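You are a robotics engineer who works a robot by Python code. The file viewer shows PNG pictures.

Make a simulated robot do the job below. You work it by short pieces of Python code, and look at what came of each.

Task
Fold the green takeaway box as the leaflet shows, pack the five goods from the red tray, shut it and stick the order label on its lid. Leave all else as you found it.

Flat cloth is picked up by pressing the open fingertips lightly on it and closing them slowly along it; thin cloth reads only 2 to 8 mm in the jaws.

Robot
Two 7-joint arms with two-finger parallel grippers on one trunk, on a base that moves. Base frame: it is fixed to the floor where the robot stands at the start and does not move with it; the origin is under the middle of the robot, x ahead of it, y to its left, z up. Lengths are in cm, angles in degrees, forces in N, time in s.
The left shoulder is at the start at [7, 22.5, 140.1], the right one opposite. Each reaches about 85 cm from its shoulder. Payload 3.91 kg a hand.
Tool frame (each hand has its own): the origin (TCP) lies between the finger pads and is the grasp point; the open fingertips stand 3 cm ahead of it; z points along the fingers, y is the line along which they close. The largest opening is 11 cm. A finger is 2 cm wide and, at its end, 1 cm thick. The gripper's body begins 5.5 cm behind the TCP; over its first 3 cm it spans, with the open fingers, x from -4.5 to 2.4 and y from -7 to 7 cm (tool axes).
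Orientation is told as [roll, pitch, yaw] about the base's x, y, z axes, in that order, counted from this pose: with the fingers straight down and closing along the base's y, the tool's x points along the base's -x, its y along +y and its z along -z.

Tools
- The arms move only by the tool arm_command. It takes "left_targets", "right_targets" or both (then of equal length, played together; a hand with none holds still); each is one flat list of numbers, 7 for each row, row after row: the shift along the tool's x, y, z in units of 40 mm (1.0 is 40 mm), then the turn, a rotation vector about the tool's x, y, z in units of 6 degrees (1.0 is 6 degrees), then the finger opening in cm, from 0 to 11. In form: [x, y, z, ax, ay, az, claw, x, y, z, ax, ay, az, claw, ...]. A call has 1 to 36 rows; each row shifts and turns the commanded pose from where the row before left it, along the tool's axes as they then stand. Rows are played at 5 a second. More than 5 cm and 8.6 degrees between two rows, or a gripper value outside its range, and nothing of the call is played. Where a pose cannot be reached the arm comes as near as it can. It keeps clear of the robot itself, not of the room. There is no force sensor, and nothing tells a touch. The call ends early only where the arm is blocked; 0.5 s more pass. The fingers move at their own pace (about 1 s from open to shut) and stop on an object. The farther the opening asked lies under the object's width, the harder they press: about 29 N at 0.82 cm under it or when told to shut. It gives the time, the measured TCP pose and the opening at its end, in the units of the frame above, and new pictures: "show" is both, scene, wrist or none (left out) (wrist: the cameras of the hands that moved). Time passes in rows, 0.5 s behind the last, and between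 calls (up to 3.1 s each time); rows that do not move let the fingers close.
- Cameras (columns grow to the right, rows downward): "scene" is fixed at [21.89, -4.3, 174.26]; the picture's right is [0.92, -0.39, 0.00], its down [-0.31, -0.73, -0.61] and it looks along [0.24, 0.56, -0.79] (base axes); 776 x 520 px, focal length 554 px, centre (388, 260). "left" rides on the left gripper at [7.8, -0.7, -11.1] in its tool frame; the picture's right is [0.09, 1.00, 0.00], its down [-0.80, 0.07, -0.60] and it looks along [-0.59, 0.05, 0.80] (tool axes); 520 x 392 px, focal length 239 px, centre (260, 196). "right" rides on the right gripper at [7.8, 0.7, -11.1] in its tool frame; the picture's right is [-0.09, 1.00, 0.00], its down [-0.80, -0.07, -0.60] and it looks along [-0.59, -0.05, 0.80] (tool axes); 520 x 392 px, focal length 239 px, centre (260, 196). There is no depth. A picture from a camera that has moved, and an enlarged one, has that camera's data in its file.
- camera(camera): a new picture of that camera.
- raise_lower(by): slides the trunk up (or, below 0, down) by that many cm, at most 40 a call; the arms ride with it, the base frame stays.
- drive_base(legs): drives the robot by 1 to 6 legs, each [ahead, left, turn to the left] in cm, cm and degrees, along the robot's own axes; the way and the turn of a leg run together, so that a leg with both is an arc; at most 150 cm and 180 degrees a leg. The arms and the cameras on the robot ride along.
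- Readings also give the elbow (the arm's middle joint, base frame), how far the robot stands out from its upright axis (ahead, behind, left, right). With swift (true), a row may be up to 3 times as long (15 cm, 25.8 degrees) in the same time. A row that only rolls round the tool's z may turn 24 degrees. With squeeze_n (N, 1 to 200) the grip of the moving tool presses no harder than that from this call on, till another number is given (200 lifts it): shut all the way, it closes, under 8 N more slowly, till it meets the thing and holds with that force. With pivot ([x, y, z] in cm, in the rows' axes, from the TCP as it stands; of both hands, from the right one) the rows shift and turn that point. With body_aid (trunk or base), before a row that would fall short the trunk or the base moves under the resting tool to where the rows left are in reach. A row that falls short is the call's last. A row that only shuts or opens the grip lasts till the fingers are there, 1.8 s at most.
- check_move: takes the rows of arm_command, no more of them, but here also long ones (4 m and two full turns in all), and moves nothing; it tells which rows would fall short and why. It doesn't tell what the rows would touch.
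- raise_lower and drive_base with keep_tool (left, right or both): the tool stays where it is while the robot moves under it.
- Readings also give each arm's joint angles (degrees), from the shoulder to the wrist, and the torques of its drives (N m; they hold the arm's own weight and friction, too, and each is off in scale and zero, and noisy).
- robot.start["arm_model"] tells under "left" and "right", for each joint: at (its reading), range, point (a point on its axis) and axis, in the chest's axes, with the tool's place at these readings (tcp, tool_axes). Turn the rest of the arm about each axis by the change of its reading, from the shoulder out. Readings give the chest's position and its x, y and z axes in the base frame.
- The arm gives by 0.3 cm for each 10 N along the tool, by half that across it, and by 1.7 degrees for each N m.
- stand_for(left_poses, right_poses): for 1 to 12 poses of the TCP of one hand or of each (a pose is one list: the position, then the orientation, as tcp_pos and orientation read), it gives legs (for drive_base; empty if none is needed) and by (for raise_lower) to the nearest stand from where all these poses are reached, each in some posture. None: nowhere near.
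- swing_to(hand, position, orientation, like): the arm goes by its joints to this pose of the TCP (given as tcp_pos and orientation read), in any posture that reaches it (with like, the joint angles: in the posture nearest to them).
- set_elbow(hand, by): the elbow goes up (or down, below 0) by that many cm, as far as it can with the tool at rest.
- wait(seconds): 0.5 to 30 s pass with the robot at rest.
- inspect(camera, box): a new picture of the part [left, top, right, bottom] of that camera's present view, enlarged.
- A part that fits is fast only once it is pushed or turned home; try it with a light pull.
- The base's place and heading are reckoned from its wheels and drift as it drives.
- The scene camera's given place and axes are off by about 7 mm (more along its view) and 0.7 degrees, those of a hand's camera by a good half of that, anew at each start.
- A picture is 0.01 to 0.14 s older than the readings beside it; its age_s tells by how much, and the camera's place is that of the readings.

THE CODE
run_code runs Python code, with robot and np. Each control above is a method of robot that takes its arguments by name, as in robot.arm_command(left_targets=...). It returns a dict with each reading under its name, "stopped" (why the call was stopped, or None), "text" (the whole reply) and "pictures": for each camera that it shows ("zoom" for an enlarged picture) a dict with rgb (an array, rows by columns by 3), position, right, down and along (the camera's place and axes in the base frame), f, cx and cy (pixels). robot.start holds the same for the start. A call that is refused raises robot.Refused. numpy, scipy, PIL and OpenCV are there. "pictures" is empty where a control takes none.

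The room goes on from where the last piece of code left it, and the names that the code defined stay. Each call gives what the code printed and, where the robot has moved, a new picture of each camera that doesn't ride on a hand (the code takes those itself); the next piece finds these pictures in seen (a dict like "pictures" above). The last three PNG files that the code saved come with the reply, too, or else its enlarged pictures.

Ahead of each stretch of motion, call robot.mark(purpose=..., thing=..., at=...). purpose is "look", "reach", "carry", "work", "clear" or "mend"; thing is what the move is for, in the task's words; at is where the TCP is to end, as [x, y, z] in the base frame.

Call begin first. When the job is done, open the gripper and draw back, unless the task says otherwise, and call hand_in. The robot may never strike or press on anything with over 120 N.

Request:
begin()

```text
The code runs in /workdir/runs/start0.
clock: 0.0
left_tcp_pos: [19.09, 58.99, 111.04]
left_orientation: [-0.1, 0.1, -0.1]
left_finger_gap: 11.0
left_joint angles: [38.4, 127.0, -74.3, 111.5, -53.0, 16.1, 84.3]
left_joint torques: [-0.27, 16.35, 8.17, -2.69, -0.08, -0.06, -0.03]
left_elbow: [-2.46, 47.54, 153.3]
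right_tcp_pos: [37.41, 3.62, 104.02]
right_orientation: [-0.1, 0.1, 0.0]
right_finger_gap: 11.02
right_joint angles: [5.9, -4.8, -40.5, 105.9, 0.5, -113.4, 40.3]
right_joint torques: [11.99, -5.09, 0.08, 12.14, 0.08, -0.03, 0.07]
right_elbow: [11.31, -18.93, 110.65]
trunk travel left (down, up): [-89.6, 4.4]
robot x, y, heading: [0.02, -0.08, -0.0]
stands out: [42.6, 26.5, 66.0, 28.3]
chest position: [0.34, 0.31, 140.1]
chest axes: [[1.0, 0.0, -0.0018], [0.0, 1.0, -0.0026], [0.0018, 0.0026, 1.0]]
at 0 s; pictures: scene
```

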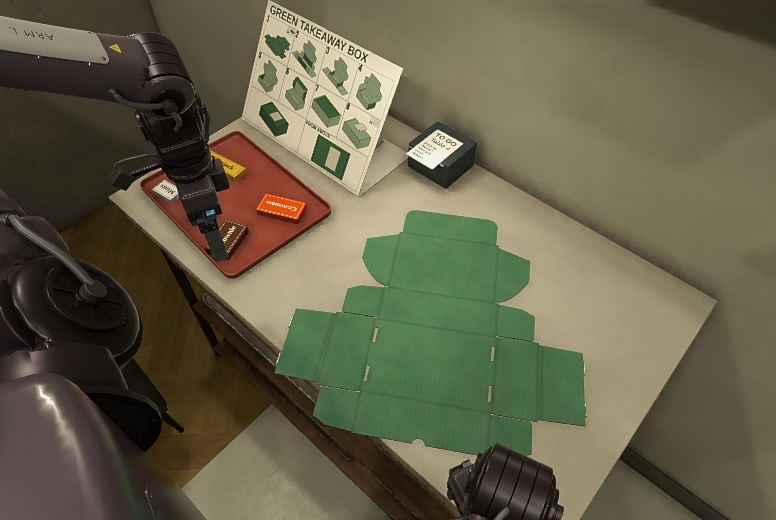

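```python
print(robot.start.keys())
for k,v in robot.start.items():
    if k not in('pictures','text'): print(k,v)
from PIL import Image
def save(p,name):
    Image.fromarray(np.asarray(p['rgb']).astype(np.uint8)).save(name)
r=robot.inspect(camera='scene',box=[235,0,415,200])
print(r['text'])
p=r['pictures']['zoom']; print({k:(v if k!='rgb' else np.shape(v)) for k,v in p.items()})
save(p,'a.png')
```

```text
dict_keys(['stopped', 'text', 'clock', 'left_tcp_pos', 'left_orientation', 'left_finger_gap', 'left_joint angles', 'left_joint torques', 'left_elbow', 'right_tcp_pos', 'right_orientation', 'right_finger_gap', 'right_joint angles', 'right_joint torques', 'right_elbow', 'trunk travel left (down, up)', 'robot x, y, heading', 'stands out', 'chest position', 'chest axes', 'pictures', 'arm_model'])
stopped None
clock 0.0
left_tcp_pos [19.09, 58.99, 111.04]
left_orientation [-0.1, 0.1, -0.1]
left_finger_gap 11.0
left_joint angles [38.4, 127.0, -74.3, 111.5, -53.0, 16.1, 84.3]
left_joint torques [-0.27, 16.35, 8.17, -2.69, -0.08, -0.06, -0.03]
left_elbow [-2.46, 47.54, 153.3]
right_tcp_pos [37.41, 3.62, 104.02]
right_orientation [-0.1, 0.1, 0.0]
right_finger_gap 11.02
right_joint angles [5.9, -4.8, -40.5, 105.9, 0.5, -113.4, 40.3]
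right_joint torques [11.99, -5.09, 0.08, 12.14, 0.08, -0.03, 0.07]
right_elbow [11.31, -18.93, 110.65]
trunk travel left (down, up) [-89.6, 4.4]
robot x, y, heading [0.02, -0.08, -0.0]
stands out [42.6, 26.5, 66.0, 28.3]
chest position [0.34, 0.31, 140.1]
chest axes [[1.0, 0.0, -0.0018], [0.0, 1.0, -0.0026], [0.0018, 0.0026, 1.0]]
arm_model {'left': {'at': [38.36, 126.96, -74.3, 111.47, -52.95, 16.14, 84.34], 'range': [[-66.0, 170.0], [-23.0, 147.0], [-147.0, 147.0], [2.0, 144.0], [-84.0, 84.0], [-115.0, 115.0], [-172.0, 172.0]], 'point': [[6.74, 15.14, 0.07], [6.74, 22.14, 0.09], [3.38, 29.32, 4.34], [-3.09, 47.23, 13.41], [18.93, 56.2, -2.43], [18.74, 58.31, -9.63], [18.75, 58.33, -15.13]], 'axis': [[0.0, -1.0, -0.0026], [0.783, -0.0016, 0.622], [0.3739, -0.7979, -0.4728], [-0.6194, 0.1646, -0.7676], [0.0954, -0.9547, -0.2817], [-0.9951, -0.0985, -0.0031], [-0.0027, -0.0042, 1.0]], 'slides': [False, False, False, False, False, False, False], 'tcp': [18.79, 58.39, -28.63], 'tool_axes': [[-1.0, 0.0001, -0.0027], [0.0001, 1.0, 0.0042], [0.0027, 0.0042, -1.0]]}, 'right': {'at': [5.85, -4.8, -40.54, 105.93, 0.52, -113.4, 40.29], 'range': [[-66.0, 170.0], [-23.0, 147.0], [-147.0, 147.0], [2.0, 144.0], [-84.0, 84.0], [-115.0, 115.0], [-172.0, 172.0]], 'point': [[6.74, -15.86, -0.01], [6.74, -22.86, -0.03], [7.68, -22.09, -8.95], [11.35, -18.98, -29.48], [31.71, -1.39, -19.87], [36.95, 3.04, -16.86], [36.97, 3.07, -22.36]], 'axis': [[0.0, -1.0, -0.0026], [-0.9946, 0.0003, -0.1038], [0.1034, 0.0863, -0.9909], [0.653, -0.7573, 0.0022], [0.3054, 0.2607, -0.9158], [0.6467, -0.7627, -0.0014], [0.0027, 0.0042, -1.0]], 'slides': [False, False, False, False, False, False, False], 'tcp': [37.0, 3.12, -35.86], 'tool_axes': [[-1.0, 0.0, -0.0027], [0.0, 1.0, 0.0042], [0.0027, 0.0042, -1.0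]]}}
2.60 times; it has an f, cx and cy of its own
{'position': array([ 21.89,  -4.3 , 174.26]), 'right': array([ 0.9189, -0.3945,  0.    ]), 'down': array([-0.3115, -0.7257, -0.6134]), 'along': array([ 0.242 ,  0.5637, -0.7897]), 'f': 1440.9, 'cx': 551.8, 'cy': 676.0, 'age_s': 0.05, 'rgb': (520, 776, 3)}
at 0 s; pictures: a.png
```

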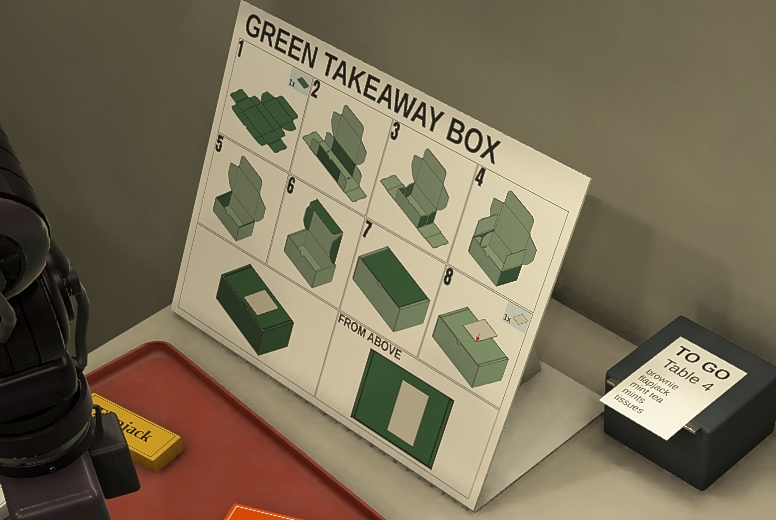

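```python
def zoom(cam,box,name):
    r=robot.inspect(camera=cam,box=box); p=r['pictures']['zoom']; save(p,name); return p
z1=zoom('scene',[255,15,325,85],'a.png')
z2=zoom('scene',[315,45,395,125],'b.png')
z3=zoom('scene',[248,50,325,140],'c.png')
```

```text
at 0 s; pictures: a.png, b.png, c.png
```

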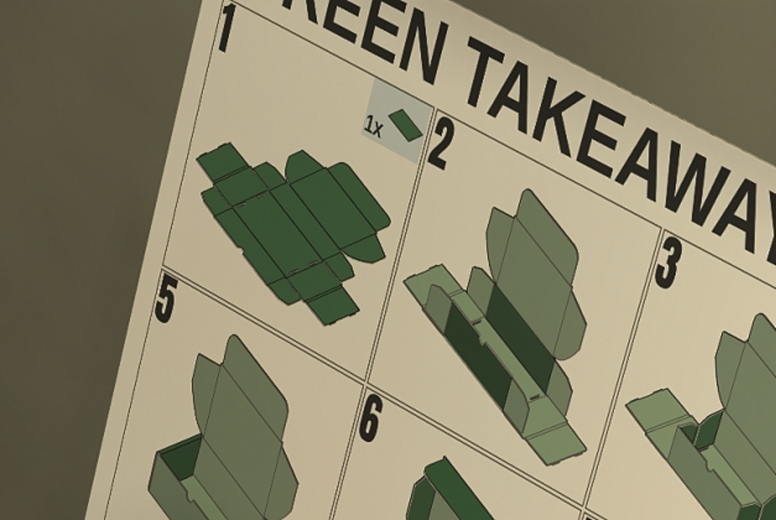

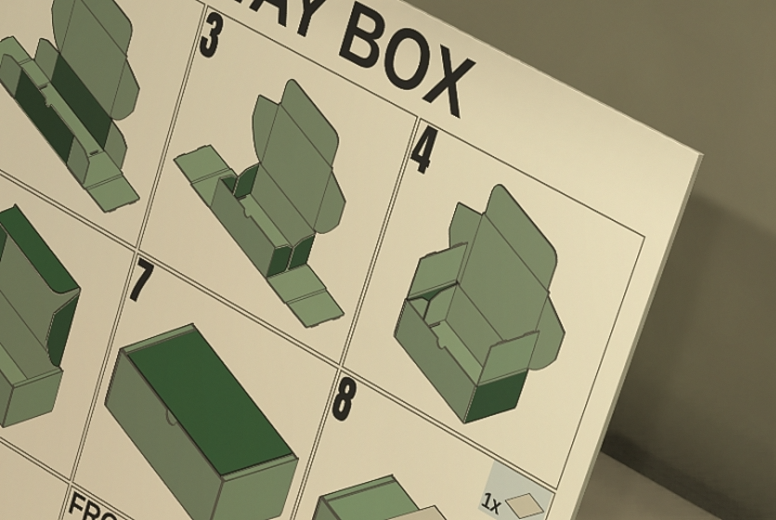

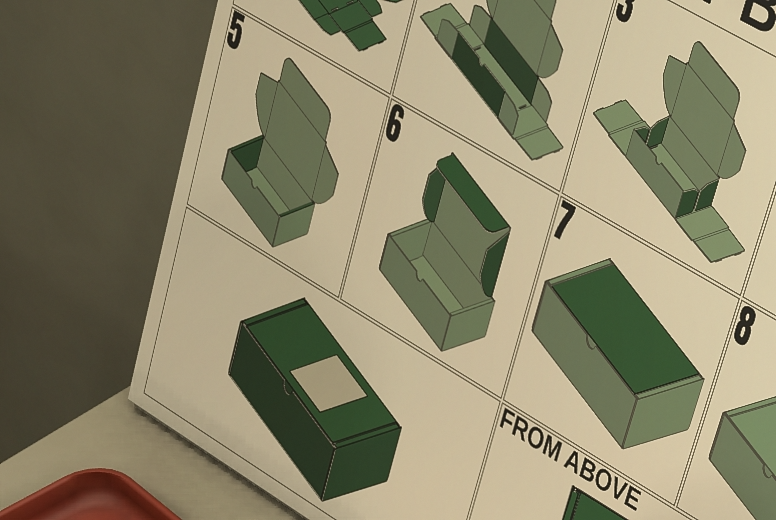

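```python
z1=zoom('scene',[295,85,385,185],'a.png')
z2=zoom('scene',[395,110,485,195],'b.png')
z3=zoom('scene',[130,120,340,285],'c.png')
```

```text
at 0 s; pictures: a.png, b.png, c.png
```

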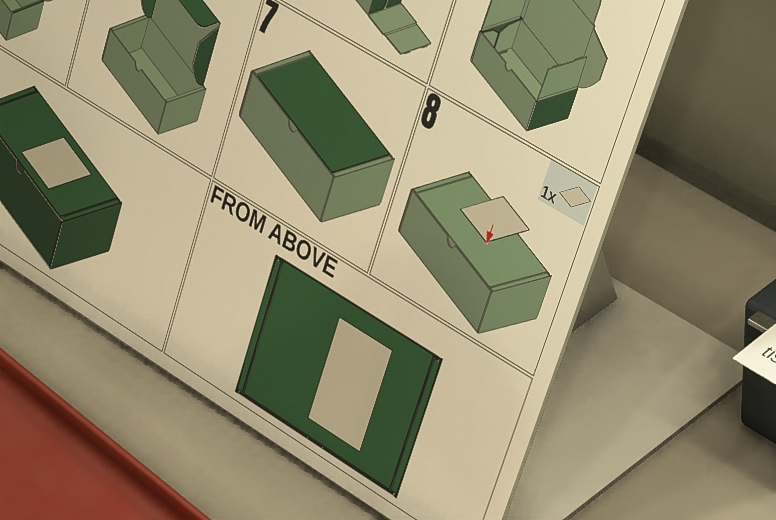

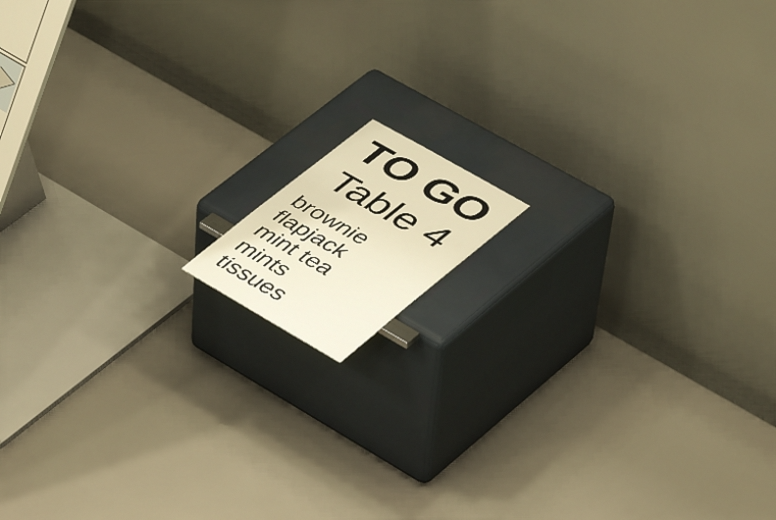

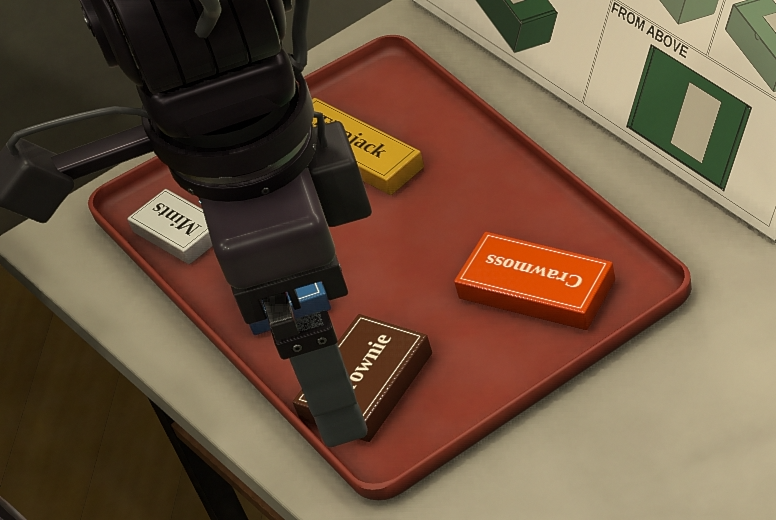

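```python
z1=zoom('scene',[260,200,600,470],'a.png')
pl=robot.camera(camera='left')['pictures']['left']; save(pl,'b.png')
pr=robot.camera(camera='right')['pictures']['right']; save(pr,'c.png')
```

```text
at 0 s; pictures: a.png, b.png, c.png
```

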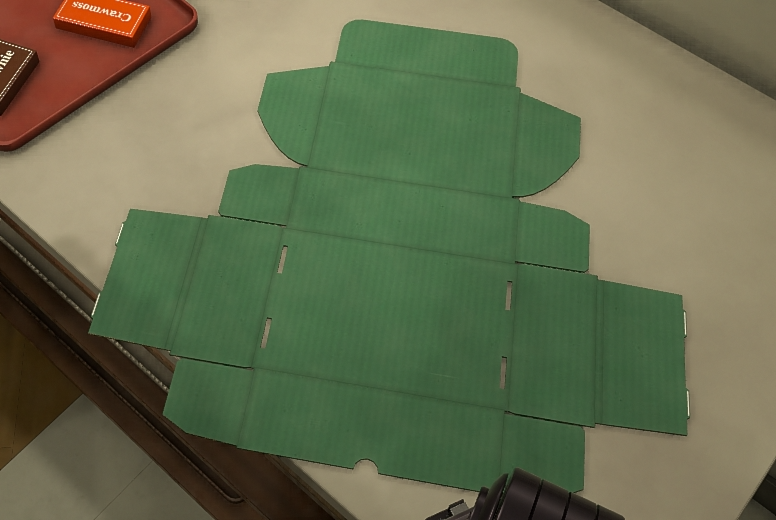

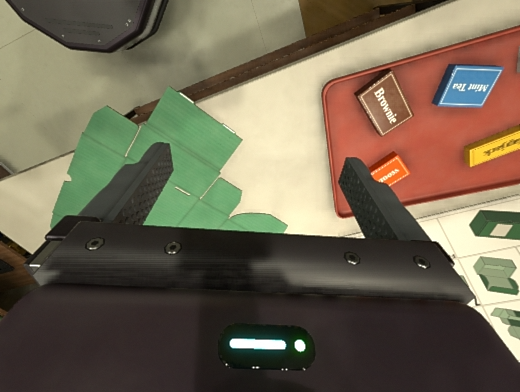

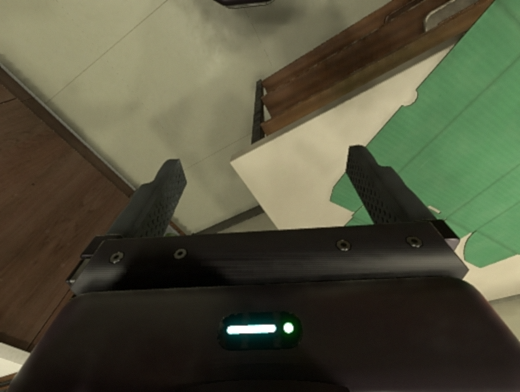

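```python
ps=robot.camera(camera='scene')['pictures']['scene']
def ray(p,u,v):
    d=np.array(p['along'])+np.array(p['right'])*(u-p['cx'])/p['f']+np.array(p['down'])*(v-p['cy'])/p['f']
    return np.array(p['position'],float),d/np.linalg.norm(d)
def onz(p,u,v,z):
    o,d=ray(p,u,v); return o+d*(z-o[2])/d[2]
def proj(p,X):
    X=np.asarray(X,float)-np.array(p['position']); a=X@np.array(p['along'])
    return np.stack([p['cx']+p['f']*(X@np.array(p['right']))/a,p['cy']+p['f']*(X@np.array(p['down']))/a],-1)
def tri(*obs):
    A=np.zeros((3,3));b=np.zeros(3);rs=[]
    for p,u,v in obs:
        o,d=ray(p,u,v);M=np.eye(3)-np.outer(d,d);A+=M;b+=M@o;rs.append((o,M))
    X=np.linalg.solve(A,b);return X,[round(float(np.linalg.norm(M@(X-o))),2) for o,M in rs]
np.set_printoptions(precision=2,suppress=True,linewidth=150)
print(tri((ps,296,309),(pl,242,140)))
print(tri((ps,276,373),(pl,170,87)))
print(tri((ps,418,442),(pr,409,97)))
print(tri((ps,313,416),(pl,93,112)))
print({k:v for k,v in pl.items() if k!='rgb'})
print({k:v for k,v in pr.items() if k!='rgb'})
zl=zoom('left',[40,70,300,250],'a.png')
zr=zoom('right',[300,0,520,280],'b.png')
zl2=zoom('left',[310,20,520,230],'c.png')
```

```text
(array([28.54, 56.6 , 83.26]), [0.04, 0.04])
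(array([21.09, 45.19, 82.83]), [0.08, 0.08])
(array([40.17, 24.82, 79.19]), [0.12, 0.12])
(array([24.82, 33.85, 85.47]), [0.18, 0.18])
{'position': array([ 11.52,  58.28, 122.35]), 'right': array([-0.09,  1.  , -0.  ]), 'down': array([0.8 , 0.07, 0.59]), 'along': array([ 0.59,  0.05, -0.8 ]), 'f': 239.1, 'cx': 260.0, 'cy': 196.0, 'age_s': 0.05}
{'position': array([ 29.49,   4.37, 115.21]), 'right': array([ 0.09,  1.  , -0.  ]), 'down': array([ 0.8 , -0.07,  0.59]), 'along': array([ 0.59, -0.05, -0.8 ]), 'f': 239.1, 'cx': 260.0, 'cy': 196.0, 'age_s': 0.021}
at 0 s; pictures: a.png, b.png, c.png
```

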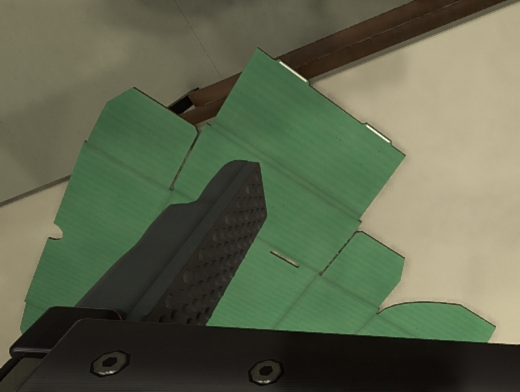

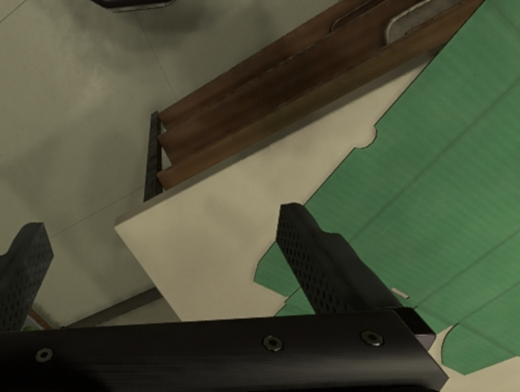

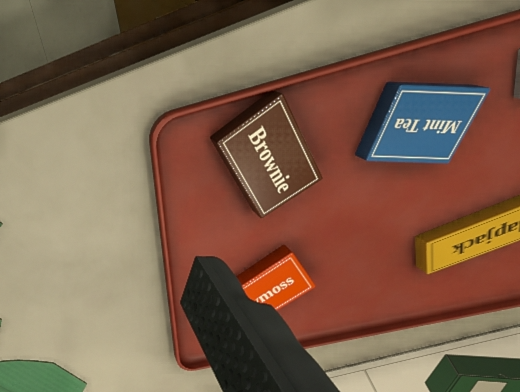

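```python
import cv2
def rect(p,z,x0,x1,y0,y1,s,c=(0,0),ang=0):
    # top view; local axes rotated by ang; picture up = +x local, left = +y local
    W=int((y1-y0)*s);H=int((x1-x0)*s)
    jj,ii=np.meshgrid(np.arange(W),np.arange(H))
    x=x1-ii/s;y=y1-jj/s
    a=np.radians(ang)
    X=np.stack([c[0]+x*np.cos(a)-y*np.sin(a),c[1]+x*np.sin(a)+y*np.cos(a),np.full_like(x,z)],-1)
    uv=proj(p,X).astype(np.float32)
    img=cv2.remap(np.asarray(p['rgb']).astype(np.uint8),uv[...,0]-0.5,uv[...,1]-0.5,cv2.INTER_LINEAR)
    return img
def grid(img,x0,x1,y0,y1,s,step=5):
    img=img.copy()
    for x in np.arange(np.ceil(x0/step)*step,x1,step):
        i=int(round((x1-x)*s)); 
        img[i:i+1]=(img[i:i+1]*0.6+np.array([255,255,0])*0.4); cv2.putText(img,f'{x:g}',(0,i-2),0,0.4,(255,255,255),1)
    for y in np.arange(np.ceil(y0/step)*step,y1,step):
        j=int(round((y1-y)*s)); img[:,j:j+1]=(img[:,j:j+1]*0.6+np.array([255,255,0])*0.4); cv2.putText(img,f'{y:g}',(j+2,10),0,0.4,(255,255,255),1)
    return img
img=rect(ps,83,-10,100,-10,130,8)
Image.fromarray(grid(img,-10,100,-10,130,8,10)).save('a.png')
for q in [(109,198),(718,301),(593,519),(450,500),(409,125)]: print(q,onz(ps,*q,83))
```

```text
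(109, 198) [ -1.62 102.45  83.  ]
(718, 301) [105.61  25.76  83.  ]
(593, 519) [58.88  2.37 83.  ]
(450, 500) [40.04 13.45 83.  ]
(409, 125) [72.16 99.11 83.  ]
at 0 s; pictures: a.png
```

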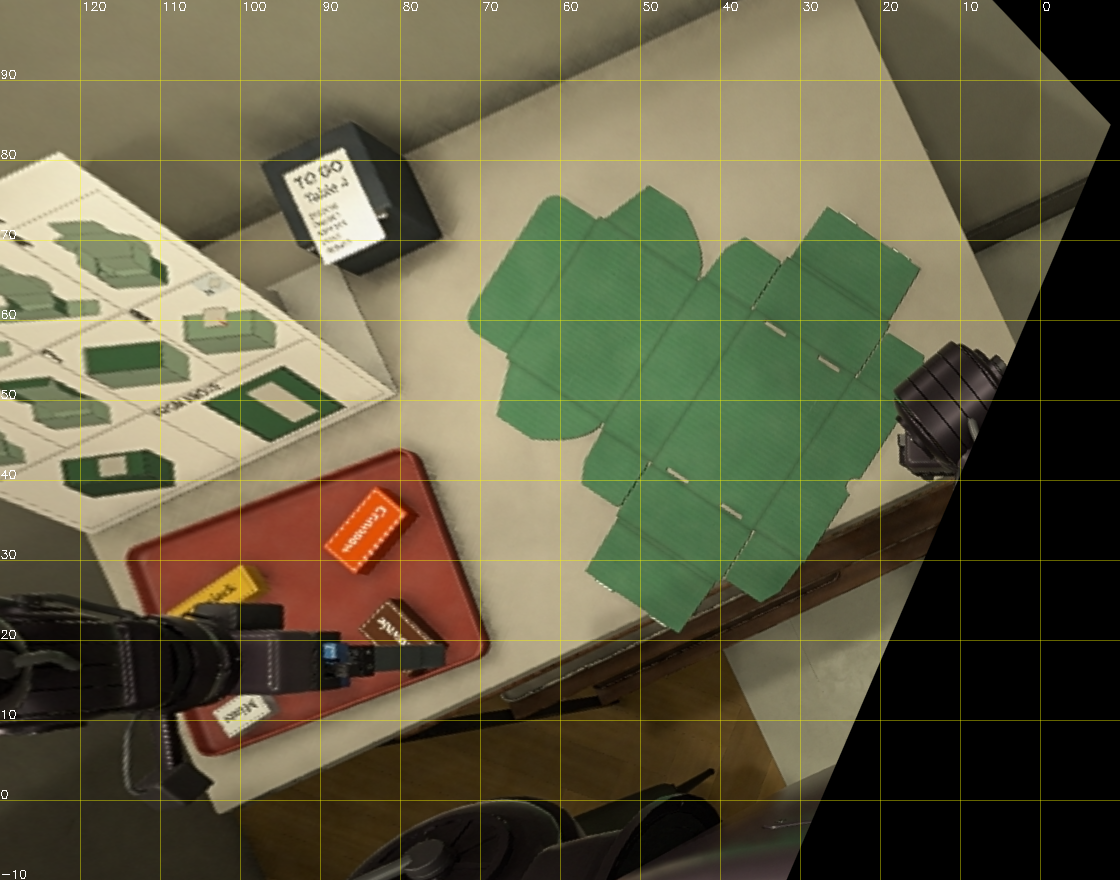

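```python
zA=zoom('scene',[265,275,405,385],'a.png')
zB=zoom('scene',[470,290,610,440],'b.png')
zC=zoom('scene',[350,195,545,320],'c.png')
```

```text
at 0 s; pictures: a.png, b.png, c.png
```

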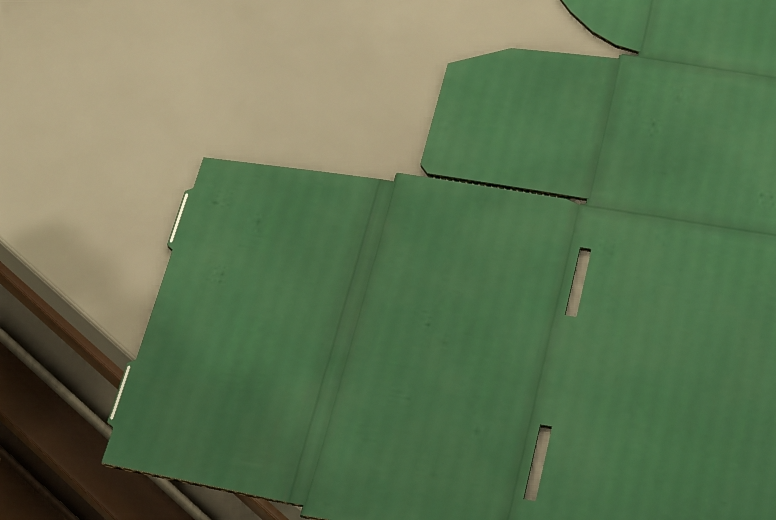

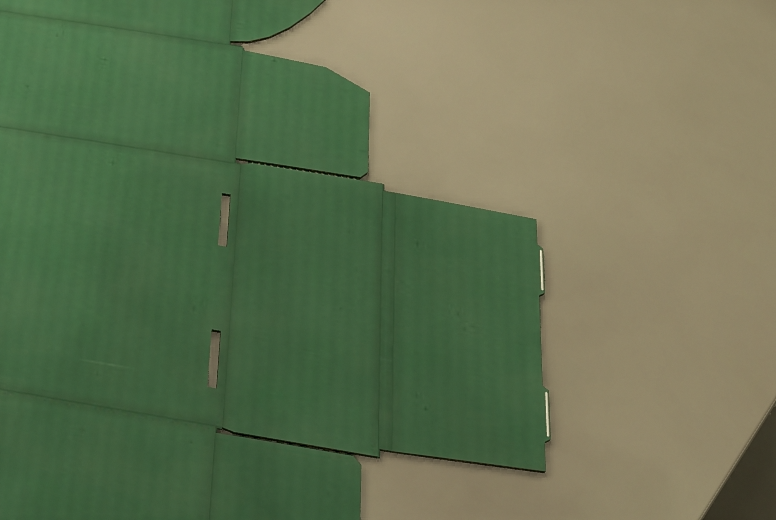

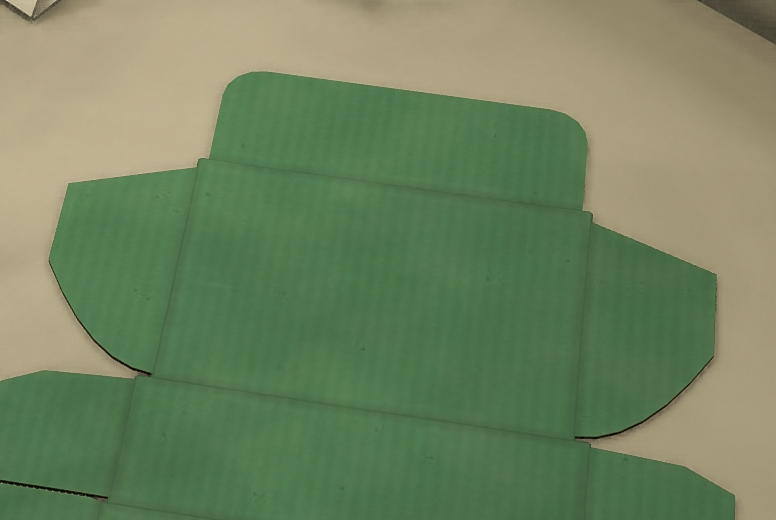

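```python
zD=zoom('scene',[295,360,445,470],'a.png')
zE=zoom('scene',[400,370,550,480],'b.png')
zF=zoom('scene',[130,220,470,520],'c.png')
```

```text
at 0 s; pictures: a.png, b.png, c.png
```

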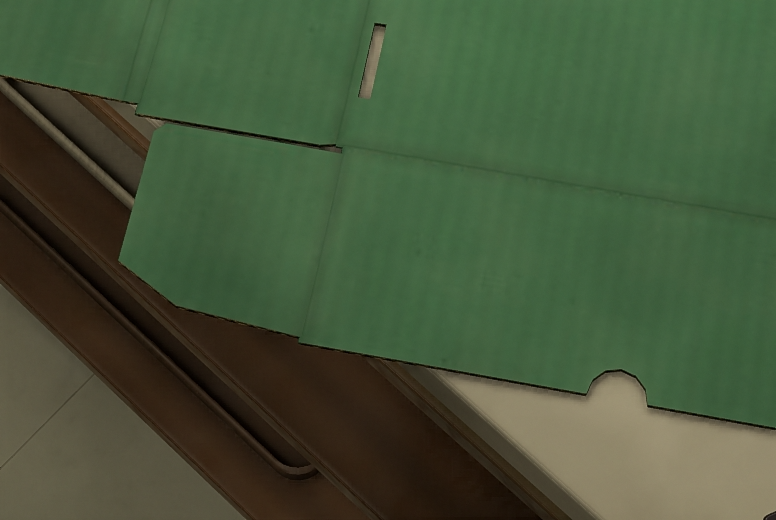

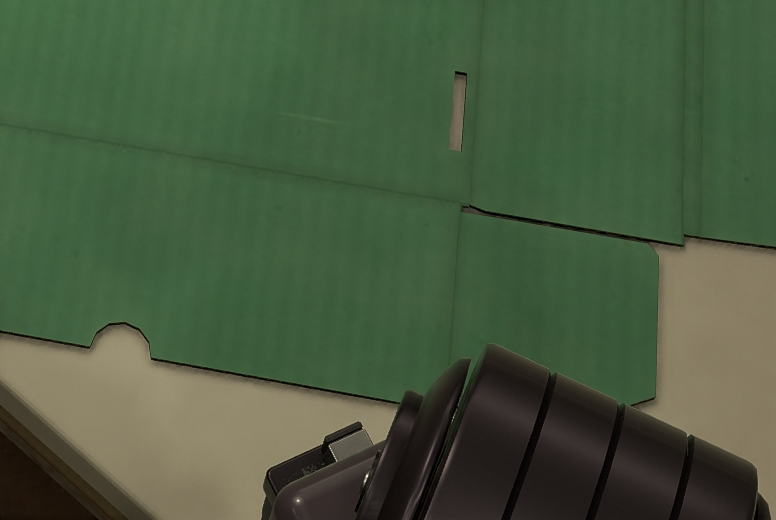

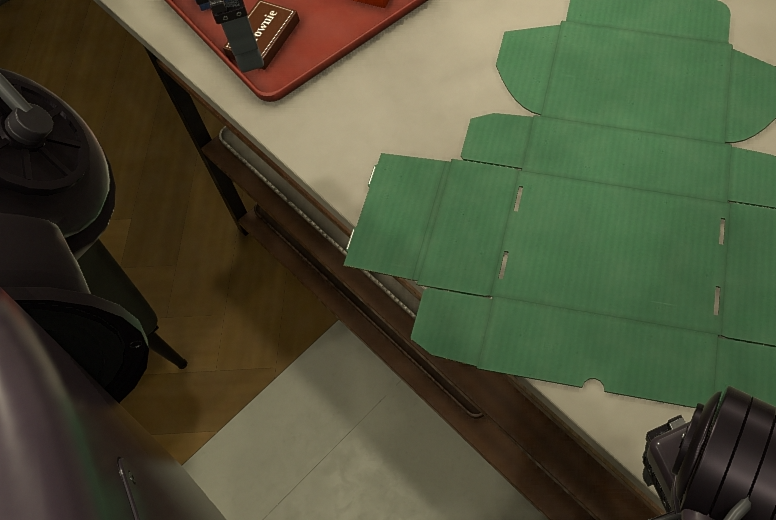

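```python
zl1=zoom('left',[150,75,260,160],'a.png')
zl3=zoom('left',[190,165,300,240],'b.png')
zr1=zoom('right',[370,50,460,130],'c.png')
```

```text
at 0 s; pictures: a.png, b.png, c.png
```

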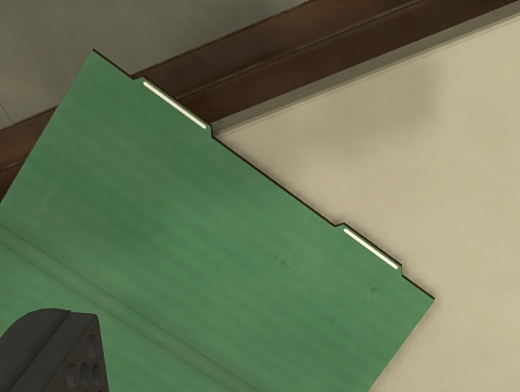

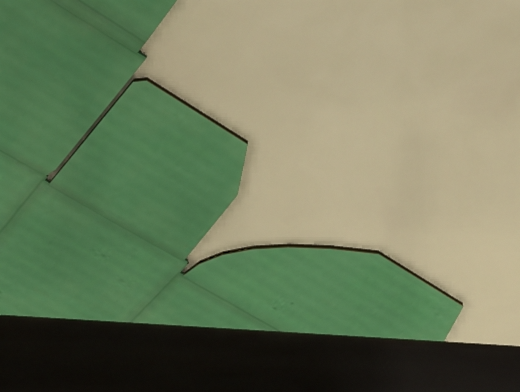

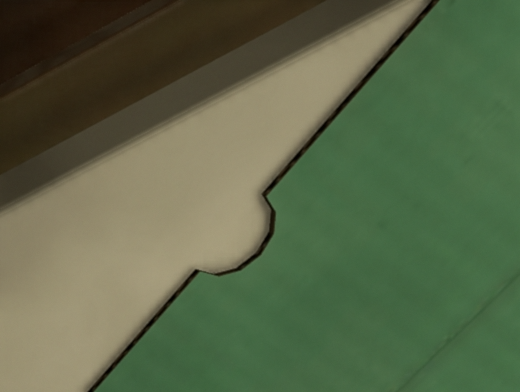

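```python
print(tri((zA,204,157),(zl1,434,299)))
print(tri((zA,103,463),(zl1,93,51)))
print(tri((zA,447,63),(zl3,247,143)))
print(tri((zA,421,166),(zl3,147,80)))
print(tri((zC,69,183),(zl3,462,304)))
print(tri((zC,49,260),(zl3,380,253)))
print(tri((zD,586,393),(zr1,265,195)))
print(tri((zD,648,405),(zr1,198,271)))
```

```text
(array([28.56, 56.75, 83.24]), [0.09, 0.09])
(array([20.89, 45.13, 83.14]), [0.07, 0.07])
(array([39.42, 57.15, 83.32]), [0.09, 0.09])
(array([36.69, 52.9 , 83.15]), [0.03, 0.03])
(array([47.96, 67.72, 83.24]), [0.13, 0.13])
(array([45.12, 63.44, 83.13]), [0.03, 0.03])
(array([38.82, 24.56, 80.83]), [0.11, 0.11])
(array([40.67, 23.22, 80.97]), [0.14, 0.14])
at 0 s; pictures: none, as the robot has not moved
```

```python
Z=83.2
pts={'BL':(zA,582,206),'BR':(zB,239,164),'FL':(zD,340,147),'FR':(zE,470,206),
'iL_b':(zA,204,157),'iL_f':(zA,103,463),'iR_b':(zB,537,219),'iR_f':(zB,546,470),
'oL_b':(zA,397,174),'oL_f':(zD,135,113),'oR_b':(zB,384,184),'oR_f':(zB,380,456),
'spL_b':(zA,378,179),'spR_b':(zB,397,193),
'backtopL':(zC,136,377),'backtopR':(zC,590,443),'lidL':(zC,199,159),'lidR':(zC,592,212),'lidL0':(zC,153,374),'lidR0':(zC,576,437),
'tuckL':(zC,255,71),'tuckR':(zC,556,110),'tuckL0':(zC,210,158),'tuckR0':(zC,583,209),
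'wingL1':(zC,69,183),'wingL2':(zC,49,260),'wingR1':(zC,717,274),'wingR2':(zC,714,356),'wingL0':(zC,197,167),
'earBL1':(zA,447,63),'earBL2':(zA,421,166),'earBL3':(zA,513,48),'earBL4':(zA,619,58),'earBL5':(zA,586,198),
'earBR1':(zB,370,93),'earBR2':(zB,368,172),
'earFL1':(zD,119,261),'earFL2':(zD,153,130),'earFL3':(zD,177,305),'frontL':(zD,299,341),'earFL5':(zD,343,152),
'earFR1':(zE,659,255),'earFR2':(zE,655,397),'earFR5':(zE,461,210),
'notchL':(zD,586,393),'notchR':(zD,648,405),'notchT':(zD,620,370),
'slotL1a':(zA,586,248),'slotL1b':(zA,571,317),'slotL2a':(zA,546,425),'slotL2b':(zA,530,500),
'slotR1a':(zB,227,194),'slotR1b':(zB,223,246),'slotR2a':(zB,217,330),'slotR2b':(zB,213,388),
'tabL1a':(zA,186,191),'tabL1b':(zA,168,245),'tabR1a':(zB,544,249),'tabR1b':(zB,545,293)}
P={k:onz(*v,Z) for k,v in pts.items()}
c0=(P['BL']+P['BR']+P['FL']+P['FR'])/4
ex=(P['iR_b']+P['iR_f']-P['iL_b']-P['iL_f']);ex/=np.linalg.norm(ex)
ey=np.cross([0,0,1],ex)
print(c0,ex,ey,np.degrees(np.arctan2(ey[1],ey[0])))
for k,v in P.items(): print(k,np.array([(v-c0)@ex,(v-c0)@ey]))
```

```text
[47.56 35.79 83.2 ] [ 0.83 -0.55 -0.  ] [ 0.55  0.83 -0.  ] 56.46842184024596
BL [-11.61   7.56]
BR [11.52  7.58]
FL [-11.55  -7.59]
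FR [11.63 -7.56]
iL_b [-27.4   7.1]
iL_f [-27.33  -6.91]
iR_b [27.29  7.06]
iR_f [27.26 -6.87]
oL_b [-19.37   7.71]
oL_f [-19.4   -7.63]
oR_b [19.27  7.74]
oR_f [19.29 -7.6 ]
spL_b [-20.08   7.34]
spR_b [19.96  7.31]
backtopL [-11.43  15.15]
backtopR [11.31 15.24]
lidL [-10.7   29.99]
lidR [10.55 30.06]
lidL0 [-10.62  15.48]
lidR0 [10.61 15.48]
tuckL [-8.69 36.98]
tuckR [ 8.16 37.05]
tuckL0 [-10.13  30.17]
tuckR0 [10.07 30.18]
wingL1 [-17.32  27.05]
wingL2 [-17.29  21.69]
wingR1 [17.22 27.02]
wingR2 [17.19 21.67]
wingL0 [-10.72  29.4 ]
earBL1 [-18.59  13.49]
earBL2 [-18.49   8.27]
earBL3 [-16.    14.75]
earBL4 [-11.47  15.05]
earBL5 [-11.52   7.97]
earBR1 [18.42 13.42]
earBR2 [18.41  8.33]
earFL1 [-18.49 -13.33]
earFL2 [-18.56  -8.17]
earFL3 [-16.02 -14.54]
frontL [-11.44 -15.04]
earFL5 [-11.4   -7.76]
earFR1 [18.41 -8.19]
earFR2 [ 18.38 -13.33]
earFR5 [11.32 -7.77]
notchL [ -1.14 -15.06]
notchR [  1.05 -15.09]
notchT [ -0.09 -14.04]
slotL1a [-11.07   5.65]
slotL1b [-11.05   2.45]
slotL2a [-11.08  -2.34]
slotL2b [-11.05  -5.5 ]
slotR1a [11.    5.62]
slotR1b [10.99  2.48]
slotR2a [11.   -2.35]
slotR2b [11.01 -5.53]
tabL1a [-27.66   5.38]
tabL1b [-27.65   2.78]
tabR1a [27.59  5.32]
tabR1b [27.55  2.75]
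at 0 s; pictures: none, as the robot has not moved
```

```python
zt=83.0
# table edges
e1=[onz(zA,0,238,zt),onz(zA,133,358,zt),onz(zD,440,378,zt),onz(zD,615,520,zt),onz(ps,110,198,zt)]
print(np.array(e1))
e2=[onz(zB,776,398,zt),onz(zB,700,520,zt),onz(ps,718,301,zt),onz(ps,594,519,zt)]
print(np.array(e2))
print('corner by right cam',onz(zr,116,229,zt),onz(zr,180,320,zt),onz(zr,430,57,zt))
print('edge by left cam',onz(zl1,215,136,zt),onz(zl1,519,10,zt),onz(zl2,0,113,zt))
print('leg foot',onz(ps,182,426,0),'rug corner',onz(ps,272,403,0),'table leg',onz(ps,218,355,0))
for q in [(0,65),(150,205),(0,340),(100,240)]: print(q,onz(pr,*q,0),onz(pr,*q,45),onz(pr,*q,75))
zoom('right',[0,0,300,280],'a.png');zoom('left',[0,0,300,200],'b.png');zoom('scene',[560,380,776,520],'c.png')
```

```text
[[ 19.91  56.5   83.  ]
 [ 23.29  49.12  83.  ]
 [ 33.82  26.43  83.  ]
 [ 37.4   19.57  83.  ]
 [ -1.41 102.36  83.  ]]
[[ 79.36  13.59  83.  ]
 [ 71.91  10.07  83.  ]
 [105.61  25.76  83.  ]
 [ 59.02   2.31  83.  ]]
corner by right cam [46.71 -1.58 83.  ] [61.    4.73 83.  ] [33.37 26.17 83.  ]
edge by left cam [23.26 48.89 83.  ] [18.4  59.01 83.  ] [19.12 56.08 83.  ]
leg foot [-12.64  83.95   0.  ] rug corner [16.24 80.08  0.  ] table leg [  3.73 104.81   0.  ]
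(0, 65) [  35.35 -107.91    0.  ] [ 33.06 -64.05  45.  ] [ 31.54 -34.82  75.  ]
(150, 205) [115.32 -71.59  -0.  ] [ 81.79 -41.92  45.  ] [ 59.44 -22.14  75.  ]
(0, 340) [ 283.53 -301.64    0.  ] [ 184.31 -182.11   45.  ] [ 118.15 -102.43   75.  ]
(100, 240) [ 142.57 -117.47    0.  ] [ 98.4  -69.88  45.  ] [ 68.96 -38.15  75.  ]
at 0 s; pictures: a.png, b.png, c.png
```

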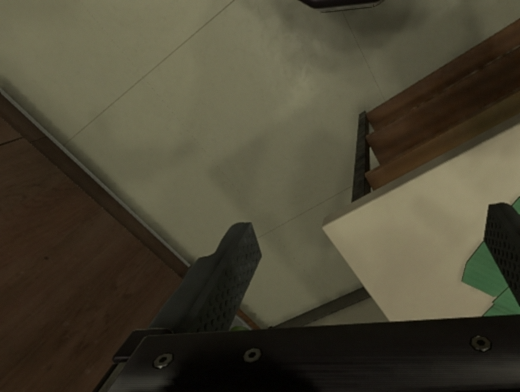

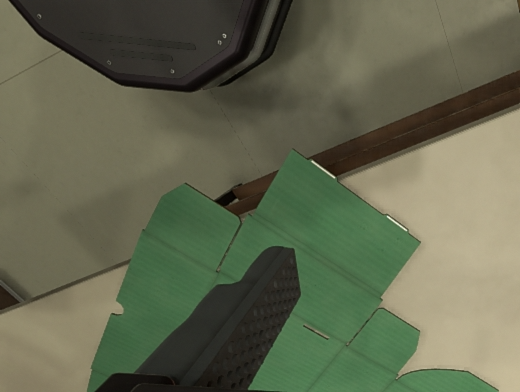

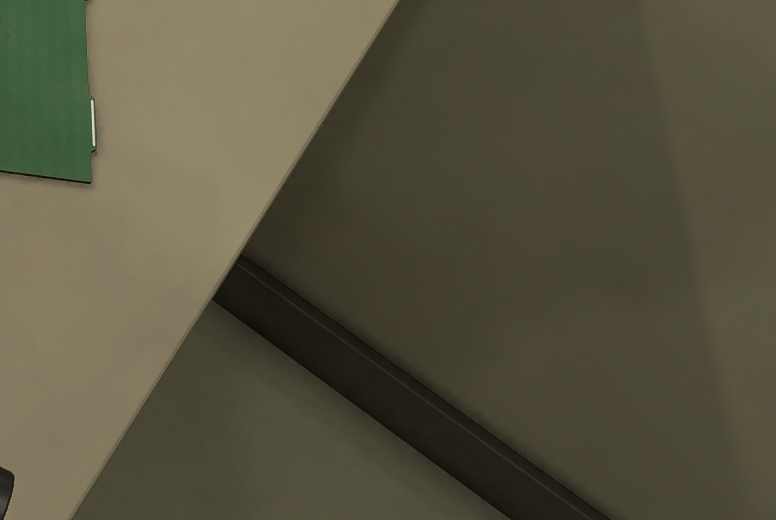

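```python
from scipy.spatial.transform import Rotation as Rot, Slerp
from scipy.optimize import least_squares
AM=robot.start['arm_model']
def rv(ax,deg):
    ax=np.asarray(ax,float); return Rot.from_rotvec(ax/np.linalg.norm(ax)*np.radians(deg)).as_matrix()
def _rod(a,t):
    K=np.array([[0,-a[2],a[1]],[a[2],0,-a[0]],[-a[1],a[0],0]]);return np.eye(3)+np.sin(t)*K+(1-np.cos(t))*K@K
MOD={h:dict(at=np.array(m['at']),rng=np.array(m['range']),pt=np.array(m['point']),ax=np.array([np.array(a)/np.linalg.norm(a) for a in m['axis']]),tcp=np.array(m['tcp']),R=np.array(m['tool_axes']).T) for h,m in AM.items()}
def fk(h,q,full=False):
    m=MOD[h];R=np.eye(3);t=np.zeros(3);P=[];A=[]
    for i in range(7):
        P.append(R@m['pt'][i]+t);A.append(R@m['ax'][i])
        Ri=_rod(m['ax'][i],np.radians(q[i]-m['at'][i]))
        t=t+R@(m['pt'][i]-Ri@m['pt'][i]);R=R@Ri
    p=R@m['tcp']+t;Rt=R@m['R']
    return (p,Rt,np.array(P),np.array(A)) if full else (p,Rt)
def ik(h,p,R,q0,it=60,marg=3):
    m=MOD[h];q=np.array(q0,float);lo=m['rng'][:,0]+marg;hi=m['rng'][:,1]-marg;q=np.clip(q,lo,hi)
    mid=(lo+hi)/2;half=(hi-lo)/2
    for k in range(it):
        pp,RR,P,A=fk(h,q,True)
        e=np.r_[p-pp,Rot.from_matrix(R@RR.T).as_rotvec()*20]
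        J=np.vstack([np.cross(A,pp-P).T,A.T*20])
        free=np.ones(7,bool)
        for _ in range(3):
            Jf=J*free; Jp=Jf.T@np.linalg.inv(Jf@Jf.T+0.3*np.eye(6))
            x=(q-mid)/half; g=-0.06*x**5*free*(k<it-10)
            dq=Jp@e+(np.eye(7)-Jp@Jf)@g
            n=np.abs(dq).max(); dq=np.degrees(dq*min(1,0.3/max(n,1e-9)))
            bad=((q+dq>hi)&(q>=hi-1e-6))|((q+dq<lo)&(q<=lo+1e-6))
            if not bad.any():break
            free&=~bad
        q=np.clip(q+dq,lo,hi)
        if np.abs(dq).max()<0.02 and np.linalg.norm(e)<0.05:break
    pp,RR=fk(h,q)
    return q,np.linalg.norm(p-pp),np.degrees(np.linalg.norm(Rot.from_matrix(R@RR.T).as_rotvec()))
R0=np.diag([-1.,1,-1])
def ori2R(o): return Rot.from_euler('xyz',o,degrees=True).as_matrix()@R0
def R2ori(R): return Rot.from_matrix(R@R0.T).as_euler('xyz',degrees=True)
for h in('left','right'):
    print(fk(h,MOD[h]['at'])[0]+np.array(robot.start['chest position']),robot.start[h+'_tcp_pos'])
    p,R,Pj,A=fk(h,np.zeros(7),True);print(Pj,A,p,R)
print(tri((zD,283,472),(zr,388,42)))
zr2=zoom('right',[340,0,490,70],'a.png');zs2=zoom('scene',[330,420,450,500],'b.png')
```

```text
[ 19.13  58.7  111.47] [19.09, 58.99, 111.04]
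[[  6.74  15.14   0.07]
 [  6.74  22.14   0.09]
 [  6.76  22.16  -8.91]
 [  8.79  22.22 -29.9 ]
 [  6.84  22.29 -58.4 ]
 [  6.85  22.31 -65.91]
 [  6.86  22.31 -71.41]] [[ 0. -1. -0.]
 [ 1.  0.  0.]
 [-0. -0.  1.]
 [-0. -1. -0.]
 [ 1. -0.  0.]
 [-0. -1. -0.]
 [-0. -0.  1.]] [  6.89  22.35 -84.91] [[-1.  0.  0.]
 [ 0.  1.  0.]
 [-0.  0. -1.]]
[ 37.34   3.43 104.24] [37.41, 3.62, 104.02]
[[  6.74 -15.86  -0.01]
 [  6.74 -22.86  -0.03]
 [  6.77 -22.84  -9.03]
 [  8.81 -22.78 -30.02]
 [  6.86 -22.7  -58.52]
 [  6.87 -22.69 -66.02]
 [  6.89 -22.67 -71.52]] [[ 0. -1. -0.]
 [-1.  0. -0.]
 [ 0.  0. -1.]
 [-0. -1. -0.]
 [-1.  0. -0.]
 [-0. -1. -0.]
 [ 0.  0. -1.]] [  6.91 -22.64 -85.02] [[-1.  0.  0.]
 [ 0.  1.  0.]
 [-0.  0. -1.]]
(array([30.66, 29.32, 71.04]), [2.34, 2.34])
at 0 s; pictures: a.png, b.png
```

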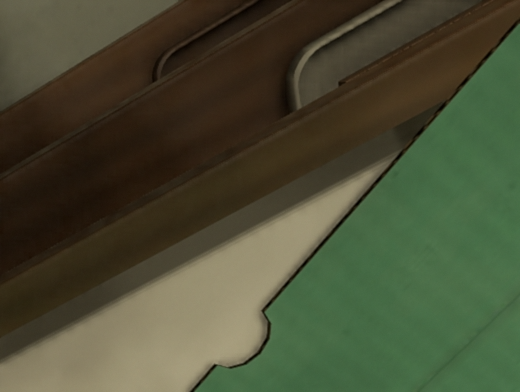

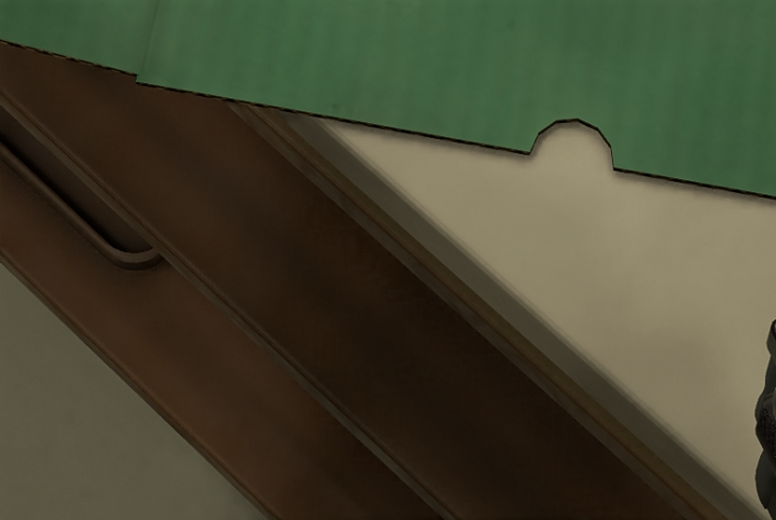

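```python
S=dict(robot.start)
def upd(r):
    for k,v in r.items():
        if k not in('pictures','text'): S[k]=v
    return r
def pose(h): return np.array(S[h+'_tcp_pos'],float),ori2R(S[h+'_orientation'])
def rows_from(p,R,wps):
    out=[]
    for (p2,R2,g) in wps:
        out+=list(R.T@(np.array(p2)-p)/4)+list(np.degrees(Rot.from_matrix(R.T@R2).as_rotvec())/6)+[float(g)]
        p,R=np.array(p2),R2
    return [float(x) for x in out]
def toolR(z,x):
    z=np.array(z,float);z/=np.linalg.norm(z);x=np.array(x,float);x=x-z*(x@z);x/=np.linalg.norm(x)
    return np.stack([x,np.cross(z,x),z],1)
p,R=pose('left')
for tgt in [(35,22,95),(35,10,95),(35,0,95),(42,0,95),(30,15,95)]:
    Rt=toolR([1,0,0],[0,1,0])
    wps=[]
    sl=Slerp([0,1],Rot.from_matrix([R,Rt]))
    mid=np.array([40,35,95.])
    for t in np.linspace(0,1,7)[1:]: wps.append((p+(mid-p)*t,sl(t).as_matrix(),11))
    for t in np.linspace(0,1,9)[1:]: wps.append((mid+(np.array(tgt)-mid)*t,Rt,11))
    r=robot.check_move(left_targets=rows_from(p,R,wps));print(tgt,r['text'][:700]);print()
print(r.keys())
```

```text
(35, 22, 95) every row is in reach

(35, 10, 95) every row is in reach

(35, 0, 95) every row is in reach

(42, 0, 95) every row is in reach

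(30, 15, 95) every row is in reach

dict_keys(['stopped', 'text', 'every row is in reach', 'pictures'])
at 0 s; pictures: scene
```

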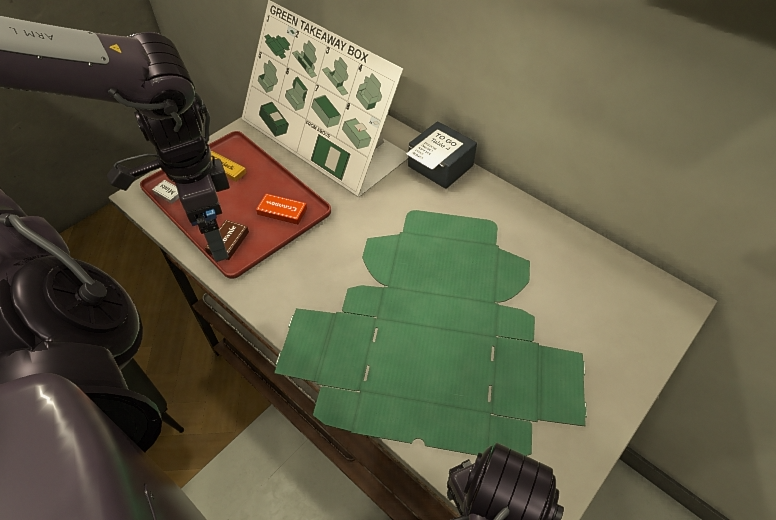

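```python
p,R=pose('left')
for tgt in [(30,0,95),(26,0,95),(20,0,95),(20,10,95),(15,10,88),(30,0,110),(34,0,110)]:
    Rt=toolR([1,0,0],[0,1,0])
    wps=[]
    sl=Slerp([0,1],Rot.from_matrix([R,Rt]))
    mid=np.array([45,30,tgt[2]]);m2=np.array([40,tgt[1],tgt[2]])
    for t in np.linspace(0,1,7)[1:]: wps.append((p+(mid-p)*t,sl(t).as_matrix(),11))
    for t in np.linspace(0,1,5)[1:]: wps.append((mid+(m2-mid)*t,Rt,11))
    for t in np.linspace(0,1,11)[1:]: wps.append((m2+(np.array(tgt)-m2)*t,Rt,11))
    r=robot.check_move(left_targets=rows_from(p,R,wps));print(tgt,r['text'][:900]);print()
```

```text
(30, 0, 95) every row is in reach

(26, 0, 95) every row is in reach

(20, 0, 95) left hand would fall short: row 18, 19, 20 (row 18: the arm would meet the robot's body; short by 1.0 cm and 0.0 degrees; no clear posture reaches the last pose from here; it does with the base -10.0 cm ahead and 0.0 to the left; it does with the tool turned by [0.0, -21.0, -21.0] degrees about the base axes; with body_aid the robot looks for a place from which the rows are in reach)

(20, 10, 95) left hand would fall short: row 19 (row 19: the arm would meet the robot's body; short by 1.7 cm and 0.0 degrees; another posture of the arm reaches the last pose; with body_aid the robot looks for a place from which the rows are in reach)

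(15, 10, 88) left hand would fall short: row 17, 19, 20 (row 17: the arm would meet the robot's body; short by 1.9 cm and 0.0 degrees; no clear posture reaches the last pose from here; it does with the base -10.0 cm ahead and 0.0 to the left; it does with the tool turned by [0.0, -11.0, -11.0] degrees about the base axes; with body_aid the robot looks for a place from which the rows are in reach)

(30, 0, 110) left hand would fall short: row 10, 11, 12, 13, 14, 15, 16, 17, 18, 19, 20 (row 10: the arm would meet the other arm; short by 7.9 cm and 0.0 degrees; no clear posture reaches the last pose from here; it does with the base 0.0 cm ahead and -10.0 to the left; with body_aid the robot looks for a place from which the rows are in reach)

(34, 0, 110) left hand would fall short: row 10, 11, 12, 13, 14, 15, 16, 17, 18, 19, 20 (row 10: the arm would meet the other arm; short by 7.9 cm and 0.0 degrees; the last pose is in reach with the trunk moved by -80.0 cm; with body_aid the robot looks for a place from which the rows are in reach)
at 0 s; pictures: scene
```

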